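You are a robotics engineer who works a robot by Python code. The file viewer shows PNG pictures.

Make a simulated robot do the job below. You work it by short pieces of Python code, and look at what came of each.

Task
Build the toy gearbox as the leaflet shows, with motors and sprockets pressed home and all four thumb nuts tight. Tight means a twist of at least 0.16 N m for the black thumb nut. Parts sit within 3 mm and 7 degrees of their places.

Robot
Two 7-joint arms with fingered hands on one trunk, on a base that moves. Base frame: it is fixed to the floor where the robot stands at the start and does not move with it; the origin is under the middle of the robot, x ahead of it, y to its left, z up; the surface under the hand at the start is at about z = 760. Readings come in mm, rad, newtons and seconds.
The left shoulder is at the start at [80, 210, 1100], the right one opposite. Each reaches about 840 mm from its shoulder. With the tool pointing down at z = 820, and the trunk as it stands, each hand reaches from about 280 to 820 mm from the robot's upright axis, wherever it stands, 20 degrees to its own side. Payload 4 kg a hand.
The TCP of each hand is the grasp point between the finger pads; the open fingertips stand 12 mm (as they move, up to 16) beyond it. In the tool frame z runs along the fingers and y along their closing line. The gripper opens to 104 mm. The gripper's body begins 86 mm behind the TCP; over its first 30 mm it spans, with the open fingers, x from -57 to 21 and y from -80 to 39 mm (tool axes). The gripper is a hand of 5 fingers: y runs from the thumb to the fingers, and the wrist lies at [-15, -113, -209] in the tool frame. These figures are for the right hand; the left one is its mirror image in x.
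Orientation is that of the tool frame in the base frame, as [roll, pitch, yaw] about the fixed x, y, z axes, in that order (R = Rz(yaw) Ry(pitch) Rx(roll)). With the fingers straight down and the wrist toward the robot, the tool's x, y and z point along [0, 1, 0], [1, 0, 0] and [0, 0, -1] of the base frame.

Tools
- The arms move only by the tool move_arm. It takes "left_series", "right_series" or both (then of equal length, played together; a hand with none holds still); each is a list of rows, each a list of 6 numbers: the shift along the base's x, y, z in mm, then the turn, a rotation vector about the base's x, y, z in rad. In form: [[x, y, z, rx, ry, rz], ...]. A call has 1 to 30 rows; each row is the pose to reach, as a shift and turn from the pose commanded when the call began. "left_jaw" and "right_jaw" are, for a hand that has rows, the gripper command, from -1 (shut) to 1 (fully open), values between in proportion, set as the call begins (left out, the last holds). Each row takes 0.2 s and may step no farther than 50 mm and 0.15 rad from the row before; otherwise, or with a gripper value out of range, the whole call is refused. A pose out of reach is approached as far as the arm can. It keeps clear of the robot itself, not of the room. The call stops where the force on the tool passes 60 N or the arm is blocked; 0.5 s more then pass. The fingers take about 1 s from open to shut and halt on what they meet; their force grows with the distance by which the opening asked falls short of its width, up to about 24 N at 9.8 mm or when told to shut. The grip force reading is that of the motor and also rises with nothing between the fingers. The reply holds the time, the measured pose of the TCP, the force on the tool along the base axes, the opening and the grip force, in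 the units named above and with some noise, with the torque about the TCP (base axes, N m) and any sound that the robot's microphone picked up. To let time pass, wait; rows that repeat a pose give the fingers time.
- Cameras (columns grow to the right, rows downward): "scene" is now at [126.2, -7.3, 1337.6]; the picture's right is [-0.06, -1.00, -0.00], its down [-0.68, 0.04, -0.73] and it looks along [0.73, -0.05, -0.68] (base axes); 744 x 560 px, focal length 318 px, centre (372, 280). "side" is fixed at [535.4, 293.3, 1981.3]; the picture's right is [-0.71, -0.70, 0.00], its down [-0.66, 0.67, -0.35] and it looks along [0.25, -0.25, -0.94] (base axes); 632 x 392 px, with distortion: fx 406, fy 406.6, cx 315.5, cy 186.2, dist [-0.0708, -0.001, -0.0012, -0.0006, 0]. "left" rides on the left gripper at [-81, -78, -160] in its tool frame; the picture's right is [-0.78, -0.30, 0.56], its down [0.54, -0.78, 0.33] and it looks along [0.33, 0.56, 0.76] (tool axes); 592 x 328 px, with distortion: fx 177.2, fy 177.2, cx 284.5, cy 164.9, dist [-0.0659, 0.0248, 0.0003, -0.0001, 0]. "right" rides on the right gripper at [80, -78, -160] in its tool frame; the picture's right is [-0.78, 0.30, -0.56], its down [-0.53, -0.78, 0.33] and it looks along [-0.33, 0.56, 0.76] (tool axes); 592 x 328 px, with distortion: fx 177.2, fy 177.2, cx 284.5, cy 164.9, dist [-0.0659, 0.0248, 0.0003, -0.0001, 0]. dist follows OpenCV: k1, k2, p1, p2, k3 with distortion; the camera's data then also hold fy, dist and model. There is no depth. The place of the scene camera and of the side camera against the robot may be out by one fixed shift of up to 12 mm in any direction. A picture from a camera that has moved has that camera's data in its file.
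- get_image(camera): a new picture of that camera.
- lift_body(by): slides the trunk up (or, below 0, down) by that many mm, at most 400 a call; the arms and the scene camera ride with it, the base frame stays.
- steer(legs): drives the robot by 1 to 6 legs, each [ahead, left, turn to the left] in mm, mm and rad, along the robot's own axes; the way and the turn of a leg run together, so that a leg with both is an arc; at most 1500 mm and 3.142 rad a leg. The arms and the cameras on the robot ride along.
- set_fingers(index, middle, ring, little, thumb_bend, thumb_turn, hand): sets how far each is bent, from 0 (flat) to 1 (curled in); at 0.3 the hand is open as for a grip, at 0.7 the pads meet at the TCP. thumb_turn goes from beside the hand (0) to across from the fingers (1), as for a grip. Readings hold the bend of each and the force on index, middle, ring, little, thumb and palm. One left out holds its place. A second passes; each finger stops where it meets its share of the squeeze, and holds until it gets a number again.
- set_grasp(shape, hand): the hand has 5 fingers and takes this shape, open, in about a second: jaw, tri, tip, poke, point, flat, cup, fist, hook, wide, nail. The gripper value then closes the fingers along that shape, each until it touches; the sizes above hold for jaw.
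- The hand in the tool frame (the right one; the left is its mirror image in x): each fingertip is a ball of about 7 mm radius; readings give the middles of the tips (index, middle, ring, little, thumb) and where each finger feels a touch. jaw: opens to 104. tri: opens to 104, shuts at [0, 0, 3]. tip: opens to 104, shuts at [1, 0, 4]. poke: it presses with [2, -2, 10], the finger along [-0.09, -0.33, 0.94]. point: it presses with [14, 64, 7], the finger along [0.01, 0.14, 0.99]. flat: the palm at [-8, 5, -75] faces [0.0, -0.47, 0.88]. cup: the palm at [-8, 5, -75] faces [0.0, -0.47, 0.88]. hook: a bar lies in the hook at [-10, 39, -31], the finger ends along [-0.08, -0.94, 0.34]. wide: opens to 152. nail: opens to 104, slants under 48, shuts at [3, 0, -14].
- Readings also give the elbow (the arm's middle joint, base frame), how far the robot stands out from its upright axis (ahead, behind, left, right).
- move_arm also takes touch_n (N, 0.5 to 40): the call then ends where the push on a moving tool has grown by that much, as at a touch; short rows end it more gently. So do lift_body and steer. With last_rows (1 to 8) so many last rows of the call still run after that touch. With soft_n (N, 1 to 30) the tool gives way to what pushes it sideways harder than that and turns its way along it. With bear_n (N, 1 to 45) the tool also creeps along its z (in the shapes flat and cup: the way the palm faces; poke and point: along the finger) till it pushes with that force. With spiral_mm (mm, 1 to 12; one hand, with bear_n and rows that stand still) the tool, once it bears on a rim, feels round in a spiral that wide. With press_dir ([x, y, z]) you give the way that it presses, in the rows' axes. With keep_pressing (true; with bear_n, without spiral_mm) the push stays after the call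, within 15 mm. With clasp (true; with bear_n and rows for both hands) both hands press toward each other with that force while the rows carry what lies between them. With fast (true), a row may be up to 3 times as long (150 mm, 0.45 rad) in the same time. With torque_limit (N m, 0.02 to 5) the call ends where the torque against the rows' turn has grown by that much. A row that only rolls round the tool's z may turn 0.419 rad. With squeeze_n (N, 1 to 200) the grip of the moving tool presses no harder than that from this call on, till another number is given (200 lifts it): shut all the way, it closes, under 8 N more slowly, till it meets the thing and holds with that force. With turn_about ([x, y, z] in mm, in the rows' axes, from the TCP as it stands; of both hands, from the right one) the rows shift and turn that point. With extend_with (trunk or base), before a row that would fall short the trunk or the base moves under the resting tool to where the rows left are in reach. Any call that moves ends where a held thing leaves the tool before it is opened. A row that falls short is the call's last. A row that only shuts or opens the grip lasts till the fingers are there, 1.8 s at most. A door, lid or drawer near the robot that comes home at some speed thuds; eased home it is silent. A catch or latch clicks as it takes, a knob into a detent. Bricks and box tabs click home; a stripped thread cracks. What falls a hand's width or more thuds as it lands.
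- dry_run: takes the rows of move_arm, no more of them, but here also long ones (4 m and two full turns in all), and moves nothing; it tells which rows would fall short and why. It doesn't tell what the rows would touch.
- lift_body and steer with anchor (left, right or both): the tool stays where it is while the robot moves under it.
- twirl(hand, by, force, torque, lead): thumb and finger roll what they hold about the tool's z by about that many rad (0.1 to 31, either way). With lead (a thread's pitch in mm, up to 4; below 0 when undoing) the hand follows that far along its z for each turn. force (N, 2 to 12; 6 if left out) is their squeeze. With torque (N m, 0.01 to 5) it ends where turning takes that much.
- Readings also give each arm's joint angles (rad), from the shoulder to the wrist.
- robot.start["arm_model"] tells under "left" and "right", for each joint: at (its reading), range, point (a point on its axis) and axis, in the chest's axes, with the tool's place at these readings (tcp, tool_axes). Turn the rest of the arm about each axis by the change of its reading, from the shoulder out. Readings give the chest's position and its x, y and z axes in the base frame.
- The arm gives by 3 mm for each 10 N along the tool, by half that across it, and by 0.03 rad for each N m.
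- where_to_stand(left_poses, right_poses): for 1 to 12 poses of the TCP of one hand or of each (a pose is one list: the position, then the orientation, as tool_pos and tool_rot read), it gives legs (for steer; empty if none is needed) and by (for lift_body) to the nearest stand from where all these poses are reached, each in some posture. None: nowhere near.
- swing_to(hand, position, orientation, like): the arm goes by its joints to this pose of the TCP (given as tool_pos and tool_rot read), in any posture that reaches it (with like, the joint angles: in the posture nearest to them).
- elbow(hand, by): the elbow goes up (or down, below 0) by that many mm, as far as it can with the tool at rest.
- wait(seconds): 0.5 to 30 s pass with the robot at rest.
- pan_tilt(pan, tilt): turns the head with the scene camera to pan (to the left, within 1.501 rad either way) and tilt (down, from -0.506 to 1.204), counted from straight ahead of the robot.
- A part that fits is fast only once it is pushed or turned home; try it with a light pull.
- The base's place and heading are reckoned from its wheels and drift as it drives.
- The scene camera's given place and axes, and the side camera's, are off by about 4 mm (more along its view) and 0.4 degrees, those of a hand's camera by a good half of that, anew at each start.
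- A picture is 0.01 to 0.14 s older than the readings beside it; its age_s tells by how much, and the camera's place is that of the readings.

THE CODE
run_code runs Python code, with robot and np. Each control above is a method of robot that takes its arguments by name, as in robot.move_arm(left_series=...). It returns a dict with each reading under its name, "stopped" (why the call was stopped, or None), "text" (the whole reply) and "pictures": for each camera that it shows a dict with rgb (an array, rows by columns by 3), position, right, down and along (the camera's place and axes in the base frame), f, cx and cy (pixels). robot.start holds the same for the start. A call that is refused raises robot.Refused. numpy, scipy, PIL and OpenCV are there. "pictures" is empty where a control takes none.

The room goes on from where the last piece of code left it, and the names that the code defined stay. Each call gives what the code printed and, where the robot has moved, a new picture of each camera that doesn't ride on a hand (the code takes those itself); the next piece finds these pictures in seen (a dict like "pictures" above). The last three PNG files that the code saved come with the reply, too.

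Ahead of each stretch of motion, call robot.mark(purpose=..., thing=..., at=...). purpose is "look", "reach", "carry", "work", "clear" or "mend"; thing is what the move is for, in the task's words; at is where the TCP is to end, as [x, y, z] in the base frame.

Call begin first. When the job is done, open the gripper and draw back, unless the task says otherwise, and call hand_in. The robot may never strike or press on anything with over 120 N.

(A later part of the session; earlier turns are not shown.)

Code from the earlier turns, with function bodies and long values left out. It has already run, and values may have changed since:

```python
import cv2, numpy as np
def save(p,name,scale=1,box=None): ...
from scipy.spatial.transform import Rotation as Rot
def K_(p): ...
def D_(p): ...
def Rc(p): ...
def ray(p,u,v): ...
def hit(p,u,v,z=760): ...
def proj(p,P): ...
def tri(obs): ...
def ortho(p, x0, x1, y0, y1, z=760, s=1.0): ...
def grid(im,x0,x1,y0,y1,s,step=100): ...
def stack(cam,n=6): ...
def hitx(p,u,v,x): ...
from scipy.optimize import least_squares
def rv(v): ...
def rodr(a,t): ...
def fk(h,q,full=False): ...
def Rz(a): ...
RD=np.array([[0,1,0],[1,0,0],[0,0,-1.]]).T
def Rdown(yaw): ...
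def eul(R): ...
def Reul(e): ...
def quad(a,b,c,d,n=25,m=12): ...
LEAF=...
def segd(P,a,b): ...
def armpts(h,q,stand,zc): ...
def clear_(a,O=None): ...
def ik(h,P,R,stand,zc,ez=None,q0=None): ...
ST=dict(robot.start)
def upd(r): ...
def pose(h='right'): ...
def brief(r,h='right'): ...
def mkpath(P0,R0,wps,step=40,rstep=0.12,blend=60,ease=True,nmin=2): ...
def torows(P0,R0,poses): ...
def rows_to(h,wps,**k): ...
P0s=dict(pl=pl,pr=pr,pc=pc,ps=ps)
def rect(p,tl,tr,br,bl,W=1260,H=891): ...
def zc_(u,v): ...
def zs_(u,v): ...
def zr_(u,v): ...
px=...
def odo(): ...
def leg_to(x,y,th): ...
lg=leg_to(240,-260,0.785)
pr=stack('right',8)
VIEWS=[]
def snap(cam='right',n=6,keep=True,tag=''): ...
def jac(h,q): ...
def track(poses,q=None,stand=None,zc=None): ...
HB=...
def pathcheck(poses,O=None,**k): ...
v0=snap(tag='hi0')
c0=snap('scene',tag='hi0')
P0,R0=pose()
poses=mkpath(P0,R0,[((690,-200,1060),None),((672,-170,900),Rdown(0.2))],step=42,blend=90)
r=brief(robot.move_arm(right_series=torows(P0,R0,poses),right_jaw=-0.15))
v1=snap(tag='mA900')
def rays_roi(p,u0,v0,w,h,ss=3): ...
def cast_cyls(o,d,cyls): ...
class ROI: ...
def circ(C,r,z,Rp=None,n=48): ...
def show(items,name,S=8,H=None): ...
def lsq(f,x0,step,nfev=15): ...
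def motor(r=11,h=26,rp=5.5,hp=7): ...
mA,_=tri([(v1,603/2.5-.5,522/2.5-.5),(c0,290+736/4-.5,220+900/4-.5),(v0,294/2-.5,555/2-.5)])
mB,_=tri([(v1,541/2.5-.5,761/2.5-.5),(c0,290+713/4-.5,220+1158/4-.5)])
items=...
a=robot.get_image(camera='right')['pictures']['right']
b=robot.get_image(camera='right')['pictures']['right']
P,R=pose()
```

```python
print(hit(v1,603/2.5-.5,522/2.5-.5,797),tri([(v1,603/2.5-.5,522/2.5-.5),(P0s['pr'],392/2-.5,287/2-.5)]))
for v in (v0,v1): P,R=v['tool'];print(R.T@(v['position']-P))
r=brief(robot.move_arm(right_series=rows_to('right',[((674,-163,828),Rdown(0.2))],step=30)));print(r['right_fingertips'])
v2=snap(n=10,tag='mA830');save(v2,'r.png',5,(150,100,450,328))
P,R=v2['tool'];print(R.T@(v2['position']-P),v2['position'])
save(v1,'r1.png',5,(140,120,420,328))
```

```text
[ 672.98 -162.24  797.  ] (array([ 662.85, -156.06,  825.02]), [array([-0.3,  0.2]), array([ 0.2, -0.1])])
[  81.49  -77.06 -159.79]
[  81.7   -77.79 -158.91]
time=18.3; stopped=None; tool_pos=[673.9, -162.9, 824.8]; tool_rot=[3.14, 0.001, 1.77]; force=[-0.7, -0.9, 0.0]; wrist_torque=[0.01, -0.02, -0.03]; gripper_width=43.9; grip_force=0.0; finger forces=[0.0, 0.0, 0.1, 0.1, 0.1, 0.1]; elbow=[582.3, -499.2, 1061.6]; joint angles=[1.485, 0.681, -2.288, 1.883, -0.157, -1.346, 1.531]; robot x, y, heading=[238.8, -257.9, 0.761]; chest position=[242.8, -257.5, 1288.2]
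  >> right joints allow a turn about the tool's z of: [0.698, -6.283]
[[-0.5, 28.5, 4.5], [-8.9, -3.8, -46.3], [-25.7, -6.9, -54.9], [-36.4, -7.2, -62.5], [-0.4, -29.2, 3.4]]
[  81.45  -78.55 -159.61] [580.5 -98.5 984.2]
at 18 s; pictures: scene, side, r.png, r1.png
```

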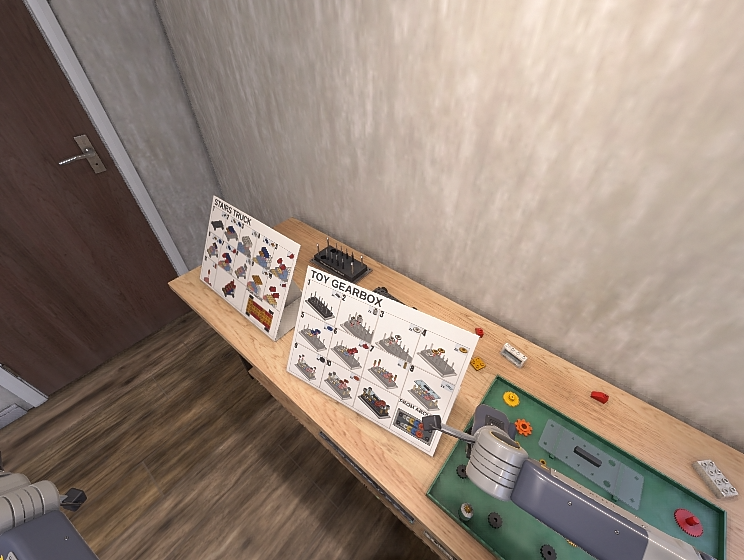

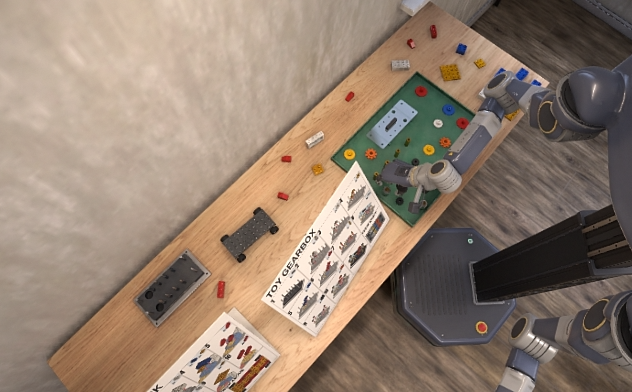

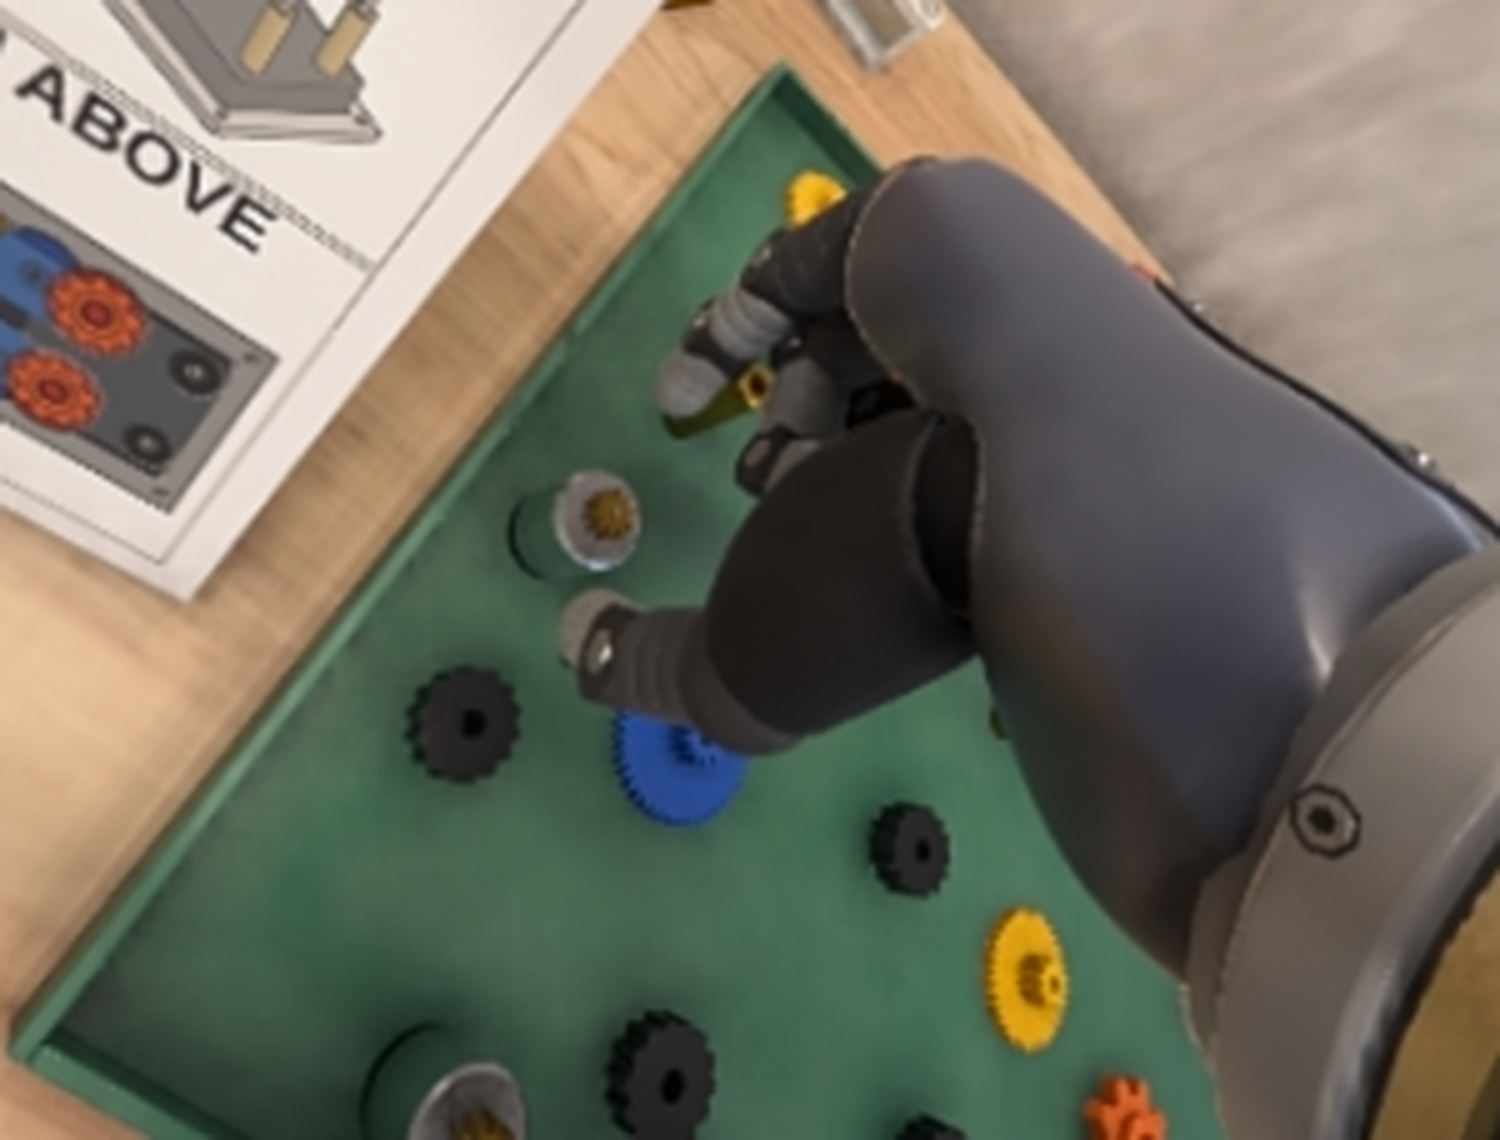

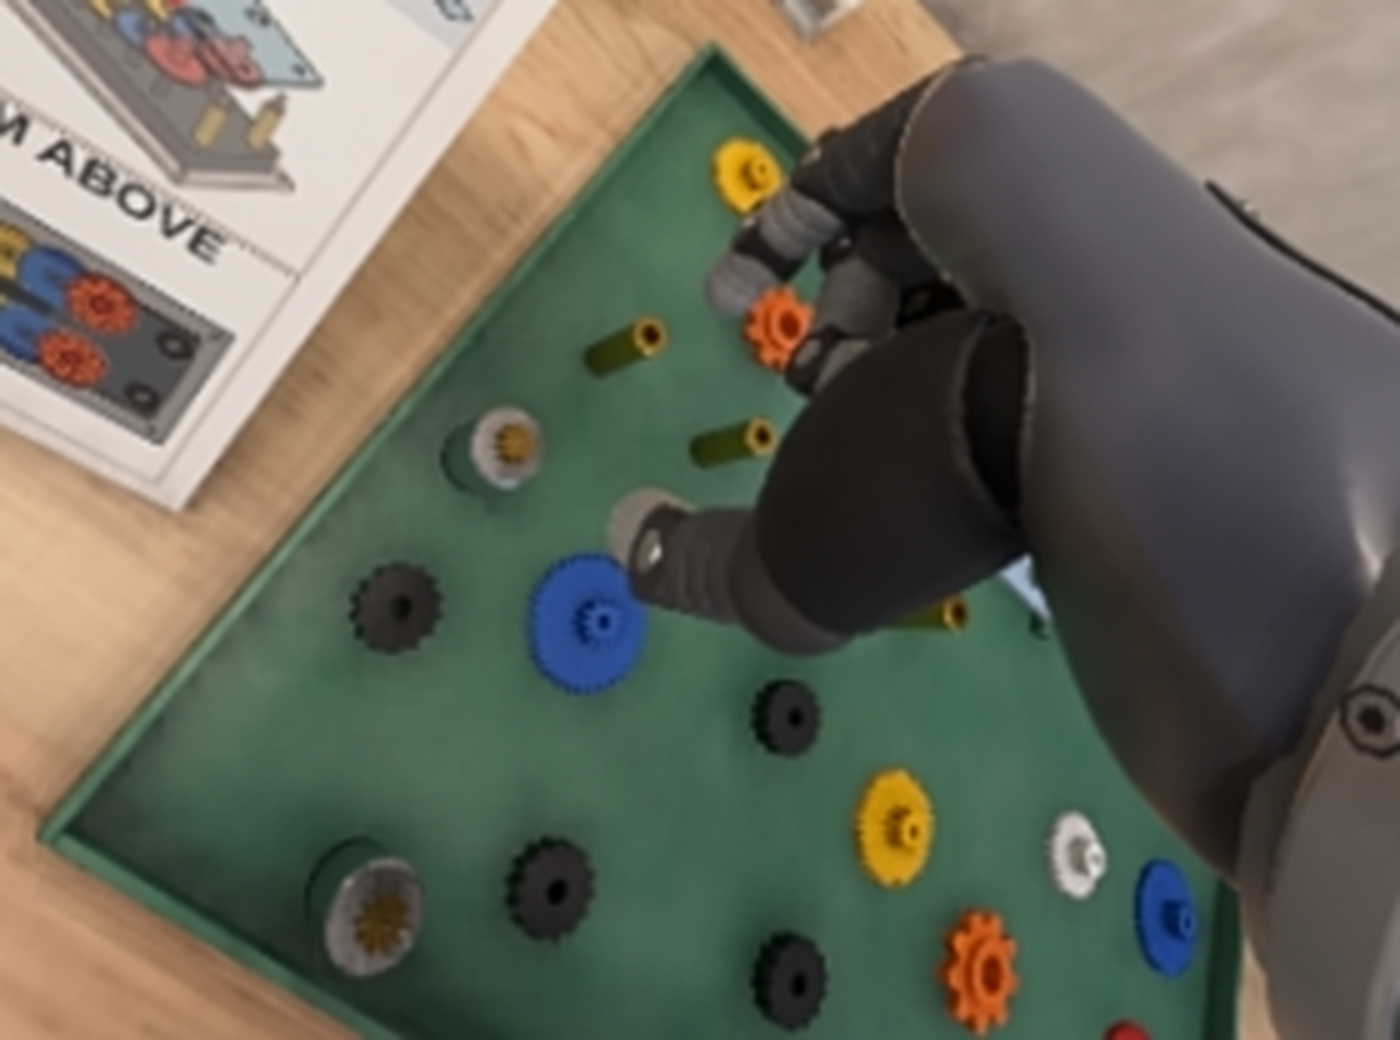

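```python
print(v1['position'],v2['position'],v1['position']-v2['position'])
def Z(o,s): return lambda u,v:(o[0]+u/s-0.5,o[1]+v/s-0.5)
z2,z1,zc0=Z((150,100),5),Z((140,120),5),Z((290,220),4)
OB=[]
def add(view,zf,d): 
    for n,uv in d.items(): OB.append((view,n,np.array(zf(*uv))))
VW=dict(v2=v2,v1=v1,v0=v0,c0=c0,pr=P0s['pr'],pc=P0s['pc'],ps=P0s['ps'])
add('v2',z2,dict(mA=(611,513),n1=(473,722),n2=(672,1086),n3=(921,850),y2=(1054,986),s1=(757,386),tnl=(12,1035),tfl=(784,63),gBR=(185,602)))
add('v1',z1,dict(mA=(516,443),n1=(401,606),n2=(556,890),n3=(794,717),n4=(798,984),y2=(912,831),b1=(603,622),w1=(1097,858),b2=(1187,922),k2=(991,971),k1=(790,325),y1=(761,171),s1=(650,336),s2=(762,436),s4=(957,612),mB=(385,925),tnl=(38,833),tfl=(714,42),gBR=(178,513)))
add('c0',zc0,dict(mA=(736,900),mB=(713,1158),n1=(694,1006),n2=(824,1200),n3=(997,1127),n4=(1039,1332),y1=(889,711),y2=(1143,1251),b1=(824,1029),k1=(938,827),s1=(811,832),s2=(907,897),s3=(1014,970),s4=(1128,1049),tnl=(547,1101),tfl=(834,620),gBR=(572,946),gTR=(759,464),gTL=(73,182)))
add('v0',zr_,dict(n1=(243,584),b1=(288,613),s1=(349,543),s2=(361,583),s3=(374,629),k1=(407,554),y1=(430,506),gBR=(219,534),gTR=(373,453),gTL=(177,74),gBL=(68,239),tfl=(442,465),tnl=(120,607)))
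for n,(a,b,c) in px.items():
    OB.append(('pc',n,np.array(zc_(*a))));OB.append(('ps',n,np.array(zs_(*b))))
    if c: OB.append(('pr',n,np.array(zr_(*c))))
zq=Z((160,170),6);add('pc',zq,dict(gTL=(76,241),gTR=(1368,85),gBR=(1458,884),gBL=(317,1116)))
add('ps',Z((120,150),5),dict(gTL=(707,748),gTR=(1181,54),gBR=(1349,346),gBL=(977,934)))
add('pr',zr_,dict(gBR=(306,312),gTR=(404,30),tnl=(292,378),tfl=(445,187)))
names=sorted({n for _,n,_ in OB})
def adj(p,dt,dr,T=None):
    """dt,dr in camera frame; T=(dx,dy,dth) planar about odo position"""
    q=dict(p);R=Rc(p).T;pos=np.array(p['position'])+R@dt;R=R@rv(dr)
    if T is not None:
        c=np.array([240,-258,0.]);pos=Rz(T[2])@(pos-c)+c+[T[0],T[1],0];R=Rz(T[2])@R
    q['position']=pos;q['right'],q['down'],q['along']=R.T;return q
X0={n:tri([(VW[v],*uv) for v,m,uv in OB if m==n])[0] for n in names}
def cams(x):
    h,hr,c,cr,s,sr,T,sh=x[0:3],x[3:6],x[6:9],x[9:12],x[12:15],x[15:18],x[18:21],x[21:24]
    out={}
    for k,p in VW.items():
        if k in('v2','v1','v0'): out[k]=adj(p,h,hr,T)
        elif k=='pr': out[k]=adj(p,h,hr)
        elif k=='c0': out[k]=adj(p,c+Rc(VW['pc'])@sh,cr,T)
        elif k=='pc': out[k]=adj(p,c+Rc(p)@sh,cr)
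        else: out[k]=adj(p,s+Rc(p)@sh,sr)
    return out
sig0=np.r_[[1.7,1.7,2.5],[.004]*3,[3,3,5],[.007]*3,[3,3,5],[.007]*3,6,6,.015,[6]*3]
def f(x):
    C=cams(x[:24]*sig0);X=dict(zip(names,x[24:].reshape(-1,3)));r=[]
    for k in VW:
        o=[(n,uv) for v,n,uv in OB if v==k];r.append(((proj(C[k],[X[n] for n,_ in o])-[uv for _,uv in o])/0.35).ravel())
    return np.concatenate(r+[x[:24]])
s=least_squares(f,np.r_[np.zeros(24),np.concatenate([X0[n] for n in names])],loss='soft_l1',f_scale=2)
xs=s.x[:24]*sig0;cov=np.linalg.inv(s.jac.T@s.jac);sd=np.sqrt(np.diag(cov))
np.set_printoptions(precision=4);print(xs.reshape(-1,3));print((sd[:24]*sig0).reshape(-1,3));np.set_printoptions(precision=2)
XB=dict(zip(names,s.x[24:].reshape(-1,3)));print({k:v.round(1).tolist() for k,v in XB.items()});print(np.sqrt(np.mean(s.fun**2)))
C=cams(xs)
for v,n,uv in OB:
    e=proj(C[v],XB[n])[0]-uv
    if np.abs(e).max()>0.8: print(v,n,e)
print('tips',[(proj(adj(v2,xs[:3],xs[3:6]),pose()[0]+pose()[1]@t)[0]+0.5-[150,100])*5 for t in v2['tips'][[0,4]]])
```

```text
[ 581.8 -106.  1060.4] [580.5 -98.5 984.2] [ 1.3 -7.5 76.2]
[[ 2.7629 -0.4681  3.1624]
 [-0.0033 -0.0026  0.0001]
 [ 2.2968  1.584   8.6494]
 [ 0.0066 -0.0005  0.0045]
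 [-3.1849  1.5928 -7.6676]
 [-0.0046  0.0049  0.0083]
 [ 1.589  -1.5244  0.0239]
 [ 4.1989  6.1394 -5.3182]]
[[1.7601 1.346  2.312 ]
 [0.0023 0.0019 0.0024]
 [2.686  2.673  4.3334]
 [0.0026 0.0032 0.0026]
 [3.079  2.6806 4.4907]
 [0.0027 0.0031 0.0036]
 [0.7562 1.0022 0.0016]
 [3.6215 3.1796 4.0774]]
{'b1': [657.1, -220.1, 779.0], 'b2': [712.4, -532.8, 785.0], 'gBL': [533.8, 307.7, 766.6], 'gBR': [609.1, -99.9, 767.6], 'gTL': [681.0, 335.9, 1023.0], 'gTR': [760.4, -72.0, 1021.2], 'k1': [797.1, -224.3, 777.0], 'k2': [646.2, -427.3, 779.4], 'mA': [673.9, -156.4, 802.9], 'mB': [563.9, -202.6, 803.1], 'n1': [624.1, -163.9, 779.7], 'n2': [590.0, -250.7, 780.6], 'n3': [672.2, -301.2, 780.4], 'n4': [606.8, -342.7, 781.9], 'r1': [822.9, -519.7, 799.0], 'r2': [648.2, -527.9, 790.6], 's1': [732.1, -170.7, 803.7], 's2': [733.7, -224.7, 803.7], 's3': [734.0, -279.2, 805.0], 's4': [734.5, -333.1, 805.6], 'tfl': [883.0, -122.0, 775.6], 'tnl': [540.1, -129.7, 770.2], 'w1': [705.3, -464.9, 784.7], 'w2': [577.1, -474.0, 783.1], 'y1': [844.8, -174.6, 779.7], 'y2': [667.6, -369.1, 780.8]}
1.3671407883889561
v2 tnl [-0.15  1.39]
c0 n1 [ 0.04 -0.92]
c0 gTR [ 0.47 -1.17]
c0 gTL [ 1.33 -0.26]
v0 s3 [-1.35 -0.83]
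v0 y1 [-0.85  0.13]
v0 gTR [-1.88  0.82]
v0 gTL [-0.31  1.52]
v0 gBL [0.11 1.2 ]
v0 tnl [ 0.81 -0.68]
pc y1 [-0.13  1.28]
pc y2 [0.87 0.61]
pr k1 [ 0.89 -0.59]
pr s2 [ 0.07 -0.86]
pr s3 [ 0.41 -0.84]
pc gTL [-1.44 -0.14]
pc gTR [-2.09 -0.2 ]
pc gBR [-1.26 -0.06]
pc gBL [-2.13 -0.18]
ps gTR [-1.2   0.07]
pr gBR [1.35 0.68]
pr tfl [ 0.9  -0.33]
tips [array([683.4 , 390.71]), array([601.45, 624.5 ])]
at 18 s; pictures: none, as the robot has not moved
```

```python
HC=[xs[:3].copy(),xs[3:6].copy()]
def cal(p): return adj(p,HC[0],HC[1])
def handmask(p,margin=1.5):
    m=np.ones(p['rgb'].shape[:2],np.uint8);q=cal(p);P,R=toolpose(p)
    ti,tt=p['tips'][0],p['tips'][4]
    def cap(a,b,ra,rb):
        for t in np.linspace(0,1,14):
            X=P+R@(np.array(a)*(1-t)+np.array(b)*t);uv=proj(q,X)[0];rr=(ra*(1-t)+rb*t)*177/((X-q['position'])@q['along'])+margin
            cv2.circle(m,(int(uv[0]*16),int(uv[1]*16)),int(rr*16),0,-1,8,4)
    k=np.array([ti[0]+2,ti[1]*0.55+22,-32]);cap(ti,k,7.3,9);cap(k,[8,38,-70],9,12)
    k=np.array([tt[0]+2,tt[1]*0.75-16,-28]);cap(tt,k,7.8,9.5);cap(k,[6,-48,-62],9.5,14)
    poly=np.array([(291,224),(296,204),(296,190),(304,168),(319,150),(325,134),(345,129),(400,160),(450,205),(592,230),(592,328),(385,328),(385,296),(360,270),(346,234),(310,243)],np.int32)
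    cv2.fillPoly(m,[poly],0);return m
CAMT=np.array([81.5,-77.9,-159.5]);CAMR=Rot.from_matrix([Rc(v)@v['tool'][1] for v in (v0,v1,v2)]).mean().as_matrix()
def toolpose(p):
    R=Rc(p).T@CAMR;return np.array(p['position'])-R@CAMT,R
def w2o(X,T,c=np.array([240,-258,0.])): return Rz(-T[2])@(np.array(X)-c-[T[0],T[1],0])+c
TW=xs[18:21].copy()
XO={k:w2o(v,TW) for k,v in XB.items()}
for v in (v1,v2): v['mask']=handmask(v)
im=v2['rgb'].copy();im[v2['mask']==0]=im[v2['mask']==0]//2+np.array([100,0,0],np.uint8);save(im,'m.png',3,(200,100,450,328))
def gear(R,t,rh,hh,rb=2,td=2): return [(0,0,R,0,t,[R-td],10),(0,0,rh,t,t+hh,[rb],20)]
def nut(R,h,rb=2.5): return [(0,0,R,0,h,[R-1.5,rb],10)]
def spacer(R,h,rb=3): return [(0,0,R,0,h,[rb],10)]
def sprocket(R,t,rh,hh,rb=4.5,td=5): return [(0,0,R,0,t,[R-td],10),(0,0,rh,t,t+hh,[rb],20)]
def motor(r=11,h=26,rp=6,hp=7): return [(0,0,r,0,h,[],10),(0,0,r,0,2.5,[],30),(0,0,rp,h,h+hp,[],20)][:1]+[(0,0,r+.01,0,2.5,[],30),(0,0,rp,h,h+hp,[],20)]
def fitdims(n,model,d0,views,rad,zfix=None,top=None):
    X=XO[n];H=top if top else model(*d0)[-1][4];C0=np.array([X[0],X[1],X[2]-H])
    rois=[ROI(cal(p),C0+[0,0,H/2],rad,mask=p['mask']) for p in views]
    if zfix is None:
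        f=lambda x:np.concatenate([r.resid(model(*x[3:]),x[:3]) for r in rois]);x,e=lsq(f,np.r_[C0,d0],0.3,25)
    else:
        C0=hit(cal(views[0]),*proj(cal(views[0]),C0)[0],zfix)
        f=lambda x:np.concatenate([r.resid(model(*x[2:]),np.r_[x[:2],zfix]) for r in rois]);x,e=lsq(f,np.r_[C0[:2],d0],0.3,25);x=np.r_[x[:2],zfix,x[2:]]
    print(n,x,round(e,1));return x,[(r,model(*x[3:]),x[:3],None) for r in rois]
items=[]
for n,m,d0,vs,rad in [('mA',motor,[11.5,30,6,7],[v1,v2],22),('n1',nut,[13,10,3],[v1,v2],19),('n3',nut,[13,10,3],[v1,v2],19),('y2',gear,[20,3,6,10],[v1,v2],26),('b1',gear,[22,3,6,10],[v1,v2],27)]:
    x,it=fitdims(n,m,d0,vs,rad);items+=it
show(items,'f.png',H=170)
```

```text
mA [ 675.45 -166.11  768.35   11.99   25.01    6.98    5.36] 7.1
n1 [ 624.58 -172.08  770.54   12.44    7.02    3.06] 4.2
n3 [ 669.45 -310.5   769.74   12.01    9.56    2.97] 4.2
y2 [ 664.38 -382.04  765.8    19.77    2.31    6.63    9.21] 6.6
b1 [ 655.64 -228.61  767.72   21.68    2.89    6.44   10.15] 4.0
at 18 s; pictures: m.png, f.png
```

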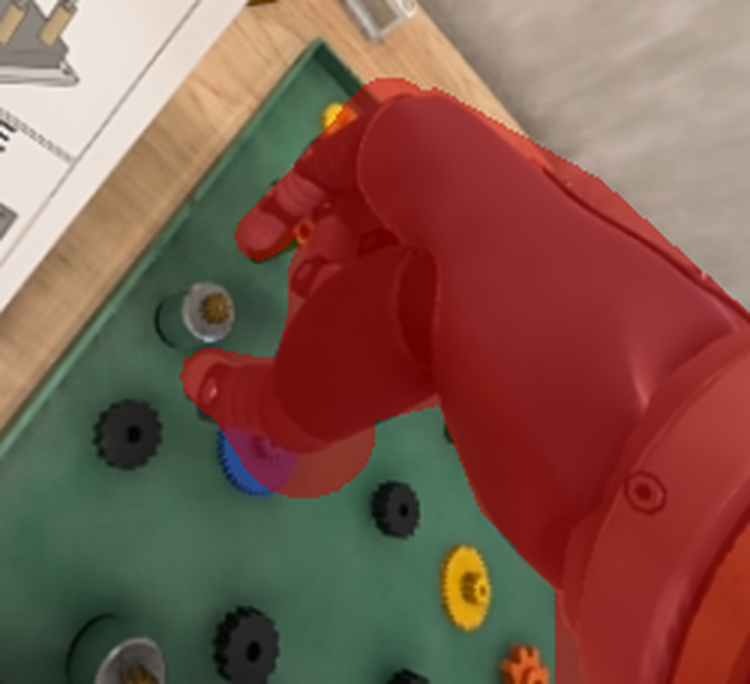

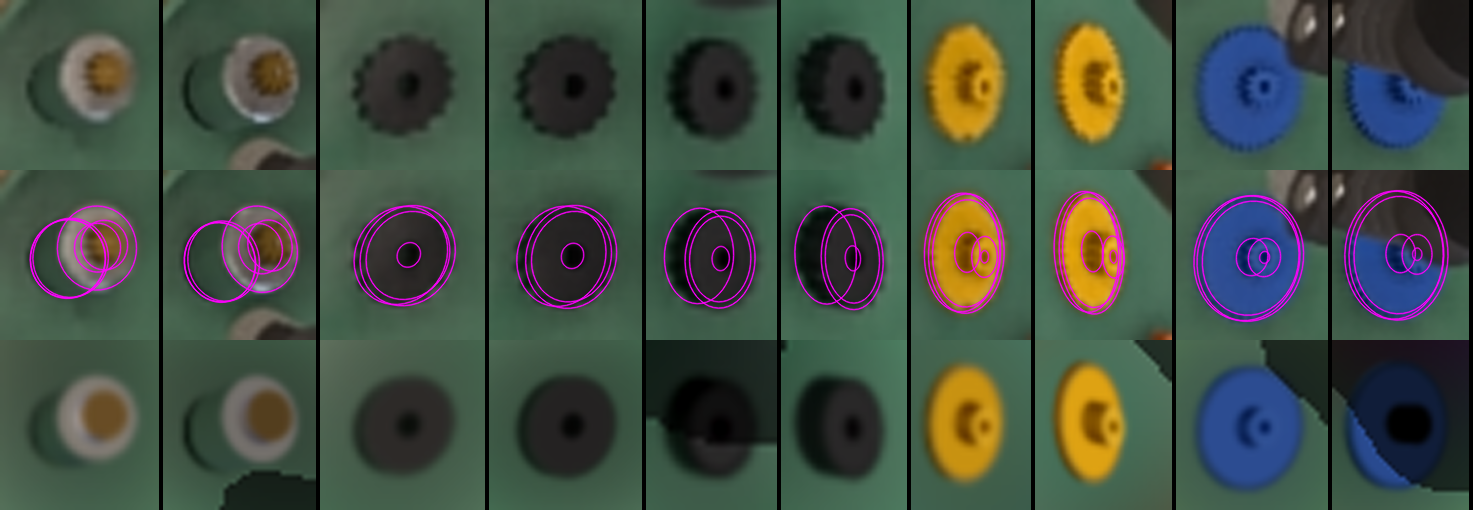

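```python
def tp():
    p=robot.get_image(camera='right')['pictures']['right'];return toolpose(p)
def go(wps,step=40,blend=60,ease=True,rstep=0.12,nmin=2,hold=0,keepR=False,**kw):
    P0,R0=tp();poses=mkpath(P0,R0,wps,step=step,blend=blend,ease=ease,rstep=rstep,nmin=nmin)
    rows=torows(P0,R0,poses);rows+=[rows[-1]]*hold
    r=robot.move_arm(right_series=rows,**kw);upd(r);return r
def still(n=1,**kw):
    r=robot.move_arm(right_series=[[0,0,0,0,0,0]]*n,**kw);upd(r);return r
def say(r):
    upd(r);P,R=tp();e=Rot.from_matrix(R@RD.T).as_rotvec()
    known=('time','left_','right_','trunk travel','robot x','stands out','chest','head pan','right joints allow','left joints allow')
    ex=[l for l in r['text'].split('\n') if l and not l.startswith(known)]
    print(f"t={r['time']} P={P} tilt={np.round(R[:2,2],3).tolist()} yaw={np.arctan2(R[1,1],R[0,1]):.3f} F={r['right_force']} Tq={r['right_wrist_torque']} w={r['right_gripper_width']} ff={r['right_finger forces']} el={r['right_elbow']} q={np.round(r['right_joint angles'],2).tolist()}",'STOP:'+str(r['stopped']) if r['stopped'] else '',' | '.join(ex));return r
def jaw(w): return float(np.clip(2*w/103.5-1,-1,1))
Rg=Rdown(0.2);G=np.array([675.4,-166.1,788])-Rg@np.array([-0.3,-0.3,4])
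say(go([(G+[0,0,18],Rg),(G,Rg)],step=15,blend=10,right_jaw=jaw(38)))
v3=snap(tag='mA pre');print(ST['right_fingertips'])
robot.mark(purpose='reach',thing='motor',at=list(G))
say(still(1,right_jaw=-1,squeeze_n=12));print(ST['right_fingertips'])
v4=snap(tag='mA held')
save(np.hstack([v3['rgb'][150:260,230:350],v4['rgb'][150:260,230:350]]),'r.png',6)
```

```text
t=19.6 P=[ 674.72 -166.65  792.86] tilt=[0.002, -0.0] yaw=0.199 F=[0.3, -0.2, 0.1] Tq=[-0.01, -0.01, -0.01] w=37.2 ff=[0.0, 0.1, 0.0, 0.0, 0.0, 0.1] el=[578.5, -499.9, 1064.2] q=[1.49, 0.67, -2.34, 1.78, -0.19, -1.26, 1.58]  
[[0.4, 25.4, 4.6], [-8.9, -3.8, -46.3], [-25.7, -6.9, -54.9], [-36.7, -8.4, -60.8], [0.7, -27.7, 2.7]]
t=20.9 P=[ 674.8  -166.98  792.84] tilt=[0.001, 0.0] yaw=0.199 F=[0.8, -0.3, 0.9] Tq=[-0.01, -0.02, -0.02] w=20.8 ff=[8.4, 0.0, 0.0, 0.1, 8.5, 0.1] el=[578.5, -499.9, 1064.2] q=[1.5, 0.67, -2.34, 1.78, -0.19, -1.26, 1.58]  
[[-0.3, 13.3, 3.8], [-9.3, -3.5, -49.0], [-24.6, -7.8, -57.3], [-36.3, -8.5, -64.1], [-0.6, -19.5, 2.9]]
at 21 s; pictures: scene, side, r.png
```

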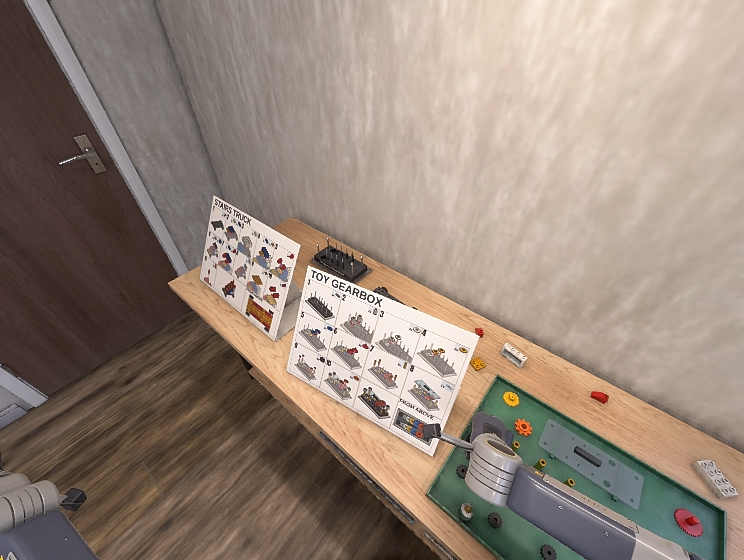

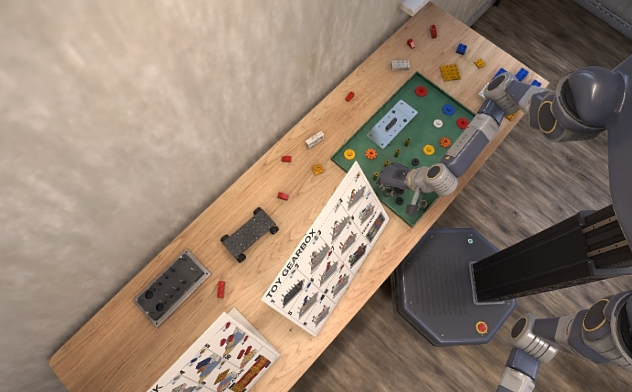

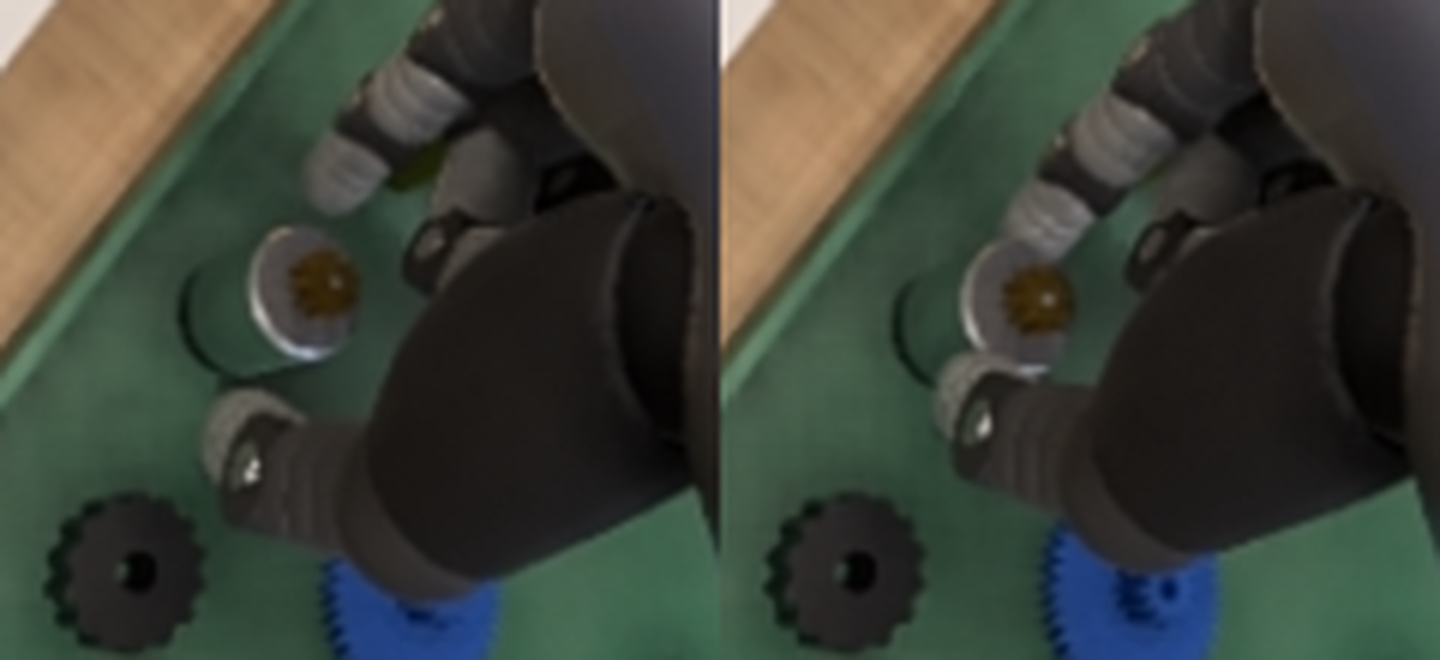

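```python
MOT=motor(12,25,7,5.4)
def fitxy(p,cyls,C0,rad,tilt=False,mask=True,fitz=False):
    q=cal(p);roi=ROI(q,np.array(C0)+[0,0,max(c[4] for c in cyls)/2],rad,mask=handmask(p) if mask is True else mask)
    if tilt:
        f=lambda x:roi.resid(cyls,np.r_[x[:2],C0[2]],rv([x[2],x[3],0]));x,e=lsq(f,[C0[0],C0[1],0,0],[.3,.3,.015,.015],25);Rp=rv([x[2],x[3],0]);C=np.r_[x[:2],C0[2]]
    elif fitz:
        f=lambda x:roi.resid(cyls,x);C,e=lsq(f,C0,.3,25);Rp=None
    else:
        f=lambda x:roi.resid(cyls,np.r_[x,C0[2]]);x,e=lsq(f,C0[:2],.3,20);Rp=None;C=np.r_[x,C0[2]]
    return C,Rp,e,(roi,cyls,C,Rp)
def intool(p,X): P,R=toolpose(p);return R.T@(np.array(X)-P)
items=[]
for v in (v2,v3,v4):
    C,Rp,e,it=fitxy(v,MOT,[675.4,-166.1,768],21);items.append(it);print(C,e,'tool',intool(v,C+[0,0,20]))
    C,Rp,e,it=fitxy(v,nut(12,9,3),[624.6,-172,768],18);items.append(it);print('   n1',C,e)
show(items,'f.png',H=200)
v3['mask']=handmask(v3)
x,it=fitdims('n1',nut,[12,9,3],[v1,v2,v3],19)
x,it=fitdims('n3',nut,[12,9,3],[v1,v2,v3],19)
x,it=fitdims('mA',motor,[12,25,7,5.4],[v1,v2,v3],21)
im=v4['rgb'].copy();mk=handmask(v4);im[mk==0]=im[mk==0]//2+np.array([100,0,0],np.uint8);save(im,'m.png',6,(230,130,370,280))
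```

```text
[ 675.55 -166.26  768.  ] 7.392037291664523 tool [-3.75  1.72 36.75]
   n1 [ 624.66 -172.35  768.  ] 4.218991911832678
[ 674.84 -166.57  768.  ] 10.940927035706267 tool [0.06 0.13 4.87]
   n1 [ 624.35 -173.1   768.  ] 5.172543156514562
[ 671.92 -167.3   768.  ] 7.631841549897588 tool [ 0.26 -2.9   4.83]
   n1 [ 624.46 -173.34  768.  ] 5.108789143684883
n1 [ 624.2  -171.91  771.87   12.43    7.69    2.81] 4.6
n3 [ 669.82 -312.16  767.89   12.04   10.08    2.97] 4.5
mA [ 675.85 -166.77  766.85   12.06   24.75    7.59    6.43] 8.7
at 21 s; pictures: f.png, m.png
```

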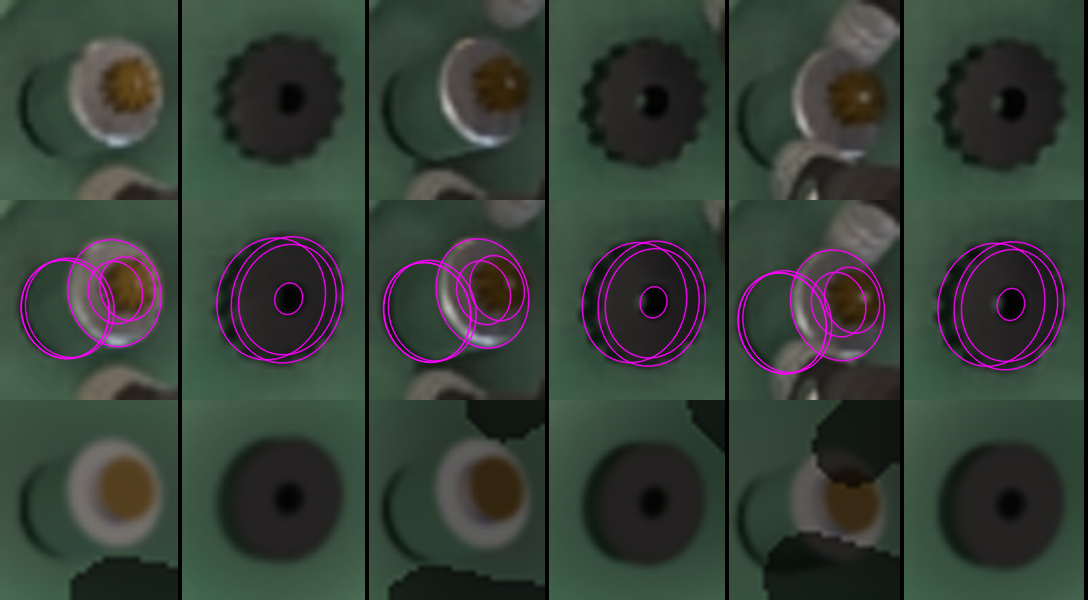

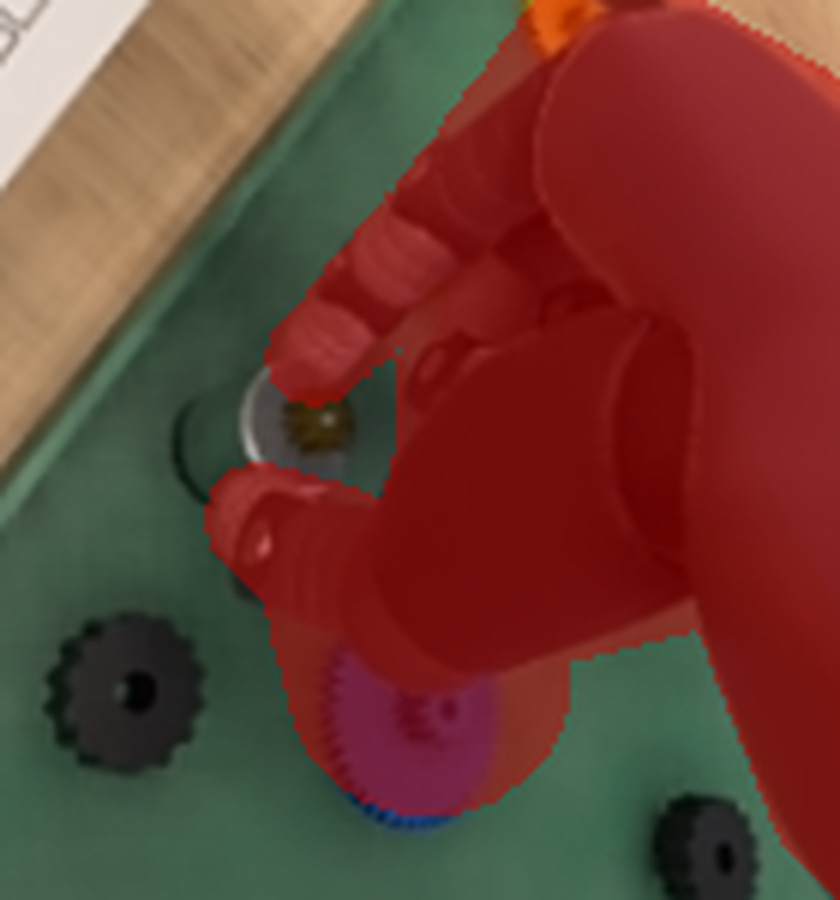

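```python
# odom -> world transform
LOC=dict(th=TW[2],t=np.array([240,-258,0.])+[TW[0],TW[1],0]-Rz(TW[2])@np.array([240,-258,0.]))
def O2W(X): return np.array(X,float)@Rz(LOC['th']).T+LOC['t']
def W2O(X): return (np.array(X,float)-LOC['t'])@Rz(LOC['th'])
CB=cams(xs)
zs8=Z((120,230),8)
for n,(a,b) in dict(pfar=((232,519),(177,123)),pnear=((321,618),(139,149)),studFL=((133,559),(151,73)),studNL=((219,663),(112,97)),studNR=((575,313),(249,173)),studFR=((488,215),(287,145)),cFR=((531,176),(322,200)),cNL=((293,749),(88,163))).items():
    print(n,tri([(CB['ps'],*zs8(*a)),(CB['c0'],*zc0(*b))]))
tTR=tri([(CB['pc'],139,201),(CB['ps'],224.5,312),(CB['c0'],300.5,245)]);tTL=hit(CB['c0'],214,195,1023);print(tTR,tTL)
tBR=hit(CB['c0'],276,341,764);tBL=hit(CB['c0'],199,279,764);print(tBR,tBL)
LEAFW=np.vstack([quad(XB['gTL']+[0,0,3],XB['gTR']+[0,0,4],XB['gBR'],XB['gBL'],45,20),quad(tTL+[0,0,3],np.r_[tTR[0][:2],1026],tBR,tBL,45,20)])
def chk(wps,**k):
    P0,R0=tp();return pathcheck(mkpath(P0,R0,wps,**k),W2O(LEAFW))
def actual_clear():
    c=np.array(ST['chest position']);a=armpts('right',np.array(ST['right_joint angles']),(c[0],c[1],odo()[2]),c[2]);return {k:round(v) for k,v in clear_(a,W2O(LEAFW)).items()}
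wps=[((680,-175,880),Rdown(0.2)),((850,-200,975),None),((945,-90,990),Rdown(0.6))]
print(chk(wps))
robot.mark(purpose='carry',thing='motor',at=[965,565,800])
say(go(wps,blend=70));print(actual_clear(),ST['right_fingertips'])
v5=snap(tag='carry0');save(v5,'r.png',2.5)
```

```text
pfar (array([955.47, 562.83, 795.65]), [array([0. , 0.1]), array([ 0.1, -0. ])])
pnear (array([906.02, 561.72, 794.94]), [array([ 0., -0.]), array([-0.,  0.])])
studFL (array([951.91, 586.16, 843.48]), [array([0.1, 0.5]), array([ 0.3, -0.1])])
studNL (array([904.04, 586.49, 842.59]), [array([0.1, 0.3]), array([ 0.2, -0.1])])
studNR (array([908.  , 421.75, 841.38]), [array([0. , 0.2]), array([ 0.1, -0. ])])
studFR (array([955.47, 421.38, 843.14]), [array([0.1, 0.4]), array([ 0.3, -0.1])])
cFR (array([982.17, 407.02, 771.74]), [array([0. , 0.1]), array([ 0.1, -0. ])])
cNL (array([882.24, 604.71, 771.48]), [array([0.2, 1. ]), array([ 0.7, -0.2])])
(array([ 719.91,  413.33, 1022.33]), [array([-1.2,  0. ]), array([ 0.2, -0.2]), array([0.5, 0.1])]) [ 710.63  836.41 1023.  ]
[573.46 409.38 764.  ] [557.77 832.18 764.  ]
minclear 45 hand row 0/13; end q [ 0.96  1.27 -1.49  1.23  0.96 -0.97  0.52] elbow [ 719.13 -432.25 1199.36]
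t=24.0 P=[946.66 -88.65 991.75] tilt=[-0.005, 0.002] yaw=0.600 F=[0.1, 0.7, -0.5] Tq=[0.0, -0.01, 0.01] w=18.3 ff=[11.0, 0.1, 0.1, 0.0, 10.9, 0.0] el=[717.7, -431.1, 1194.2] q=[0.96, 1.27, -1.47, 1.24, 0.96, -0.98, 0.52]  
{'up': 336, 'fore': 170, 'wr': 153, 'hand': 135, 'cam': 119} [[2.0, 14.0, 4.5], [-8.6, -2.2, -58.7], [-25.0, -3.9, -66.3], [-36.9, -4.9, -71.0], [1.0, -18.3, 2.9]]
at 24 s; pictures: scene, side, r.png
```

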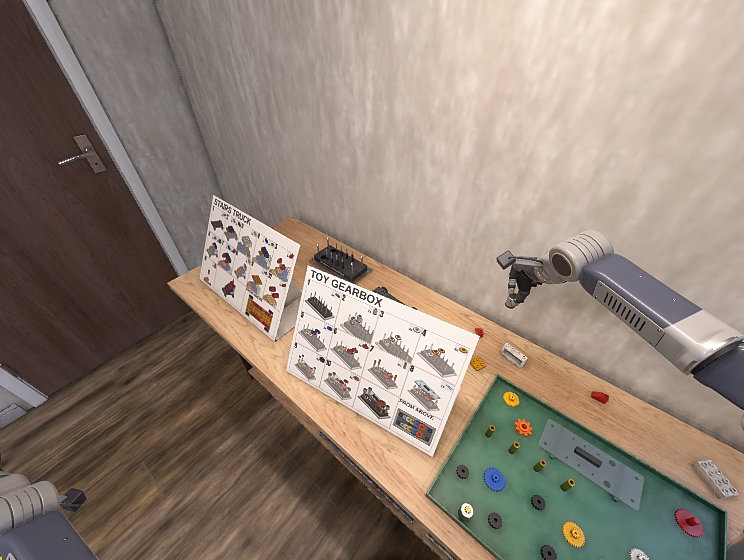

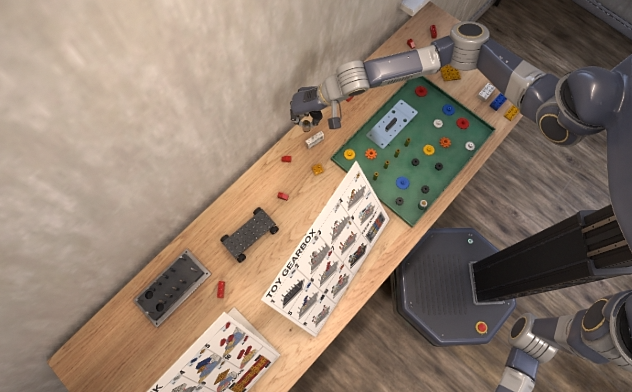

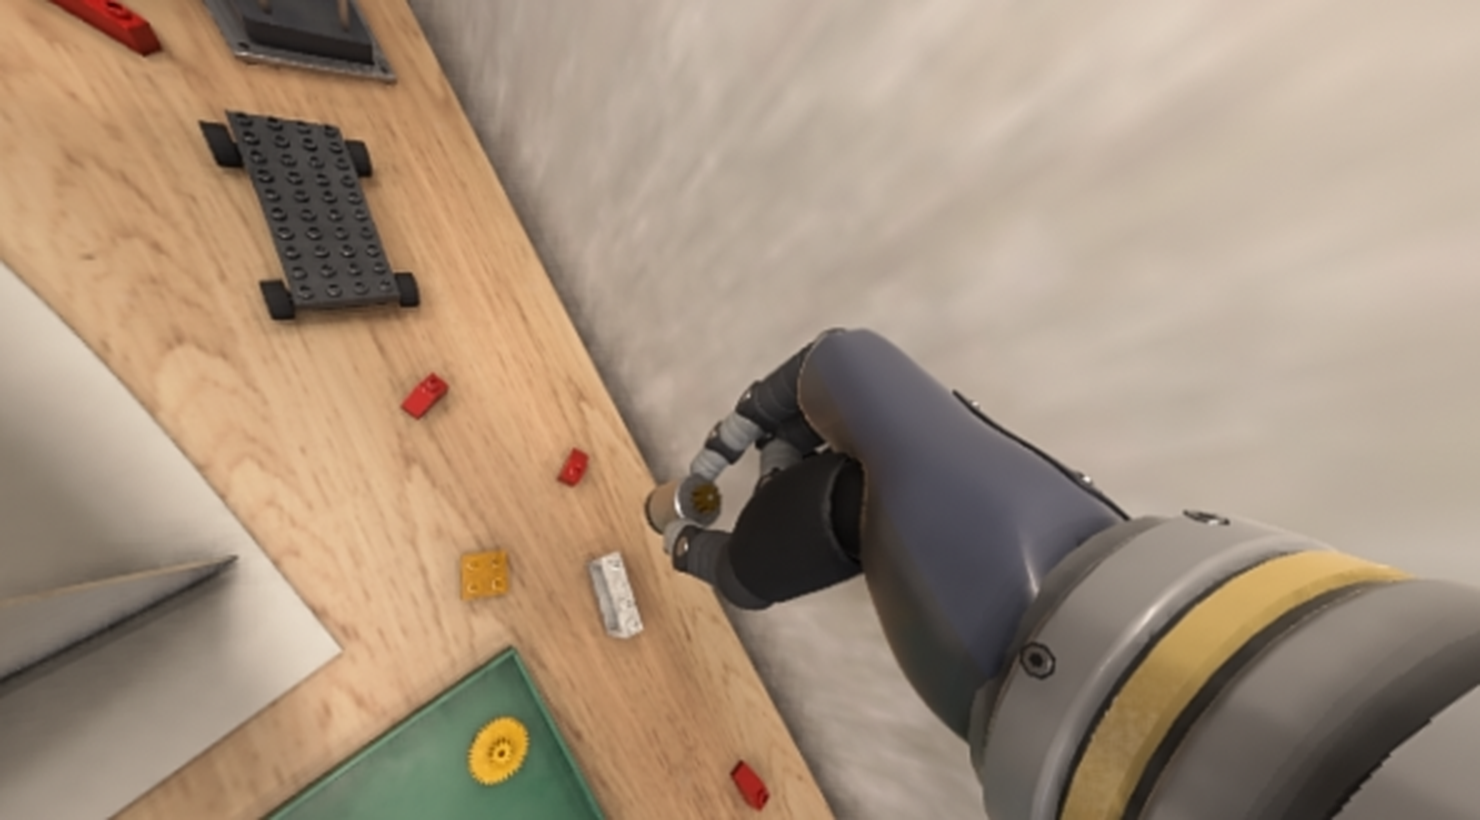

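```python
def drive(xw,yw,thw=0.785):
    P=W2O([xw,yw,0]);th=thw-LOC['th']
    if abs(th-odo()[2])<0.015: th=odo()[2]
    lg=leg_to(P[0],P[1],th);r=robot.steer(legs=[lg]);upd(r);print('leg',np.round(lg,3),'odo',r['robot x, y, heading'],'world',O2W(np.r_[odo()[:2],0])[:2],round(odo()[2]+LOC['th'],3),r['stopped']);return r
say(drive(245,385));print(actual_clear())
v6=snap(tag='base990');c6=snap('scene');save(v6,'r.png',2.5)
```

```text
leg [458.73 452.67   0.  ] odo [255.5, 382.3, 0.756] world [241.78 380.96] 0.78 None
t=27.8 P=[961.1  545.08 991.46] tilt=[-0.004, 0.004] yaw=0.593 F=[0.0, -0.2, -1.1] Tq=[0.02, 0.03, 0.0] w=18.4 ff=[10.6, 0.0, 0.0, 0.1, 10.6, 0.0] el=[730.5, 207.1, 1197.4] q=[0.96, 1.27, -1.47, 1.24, 0.96, -0.98, 0.52]  
{'up': 121, 'fore': 128, 'wr': 162, 'hand': 168, 'cam': 144}
at 28 s; pictures: scene, side, r.png
```

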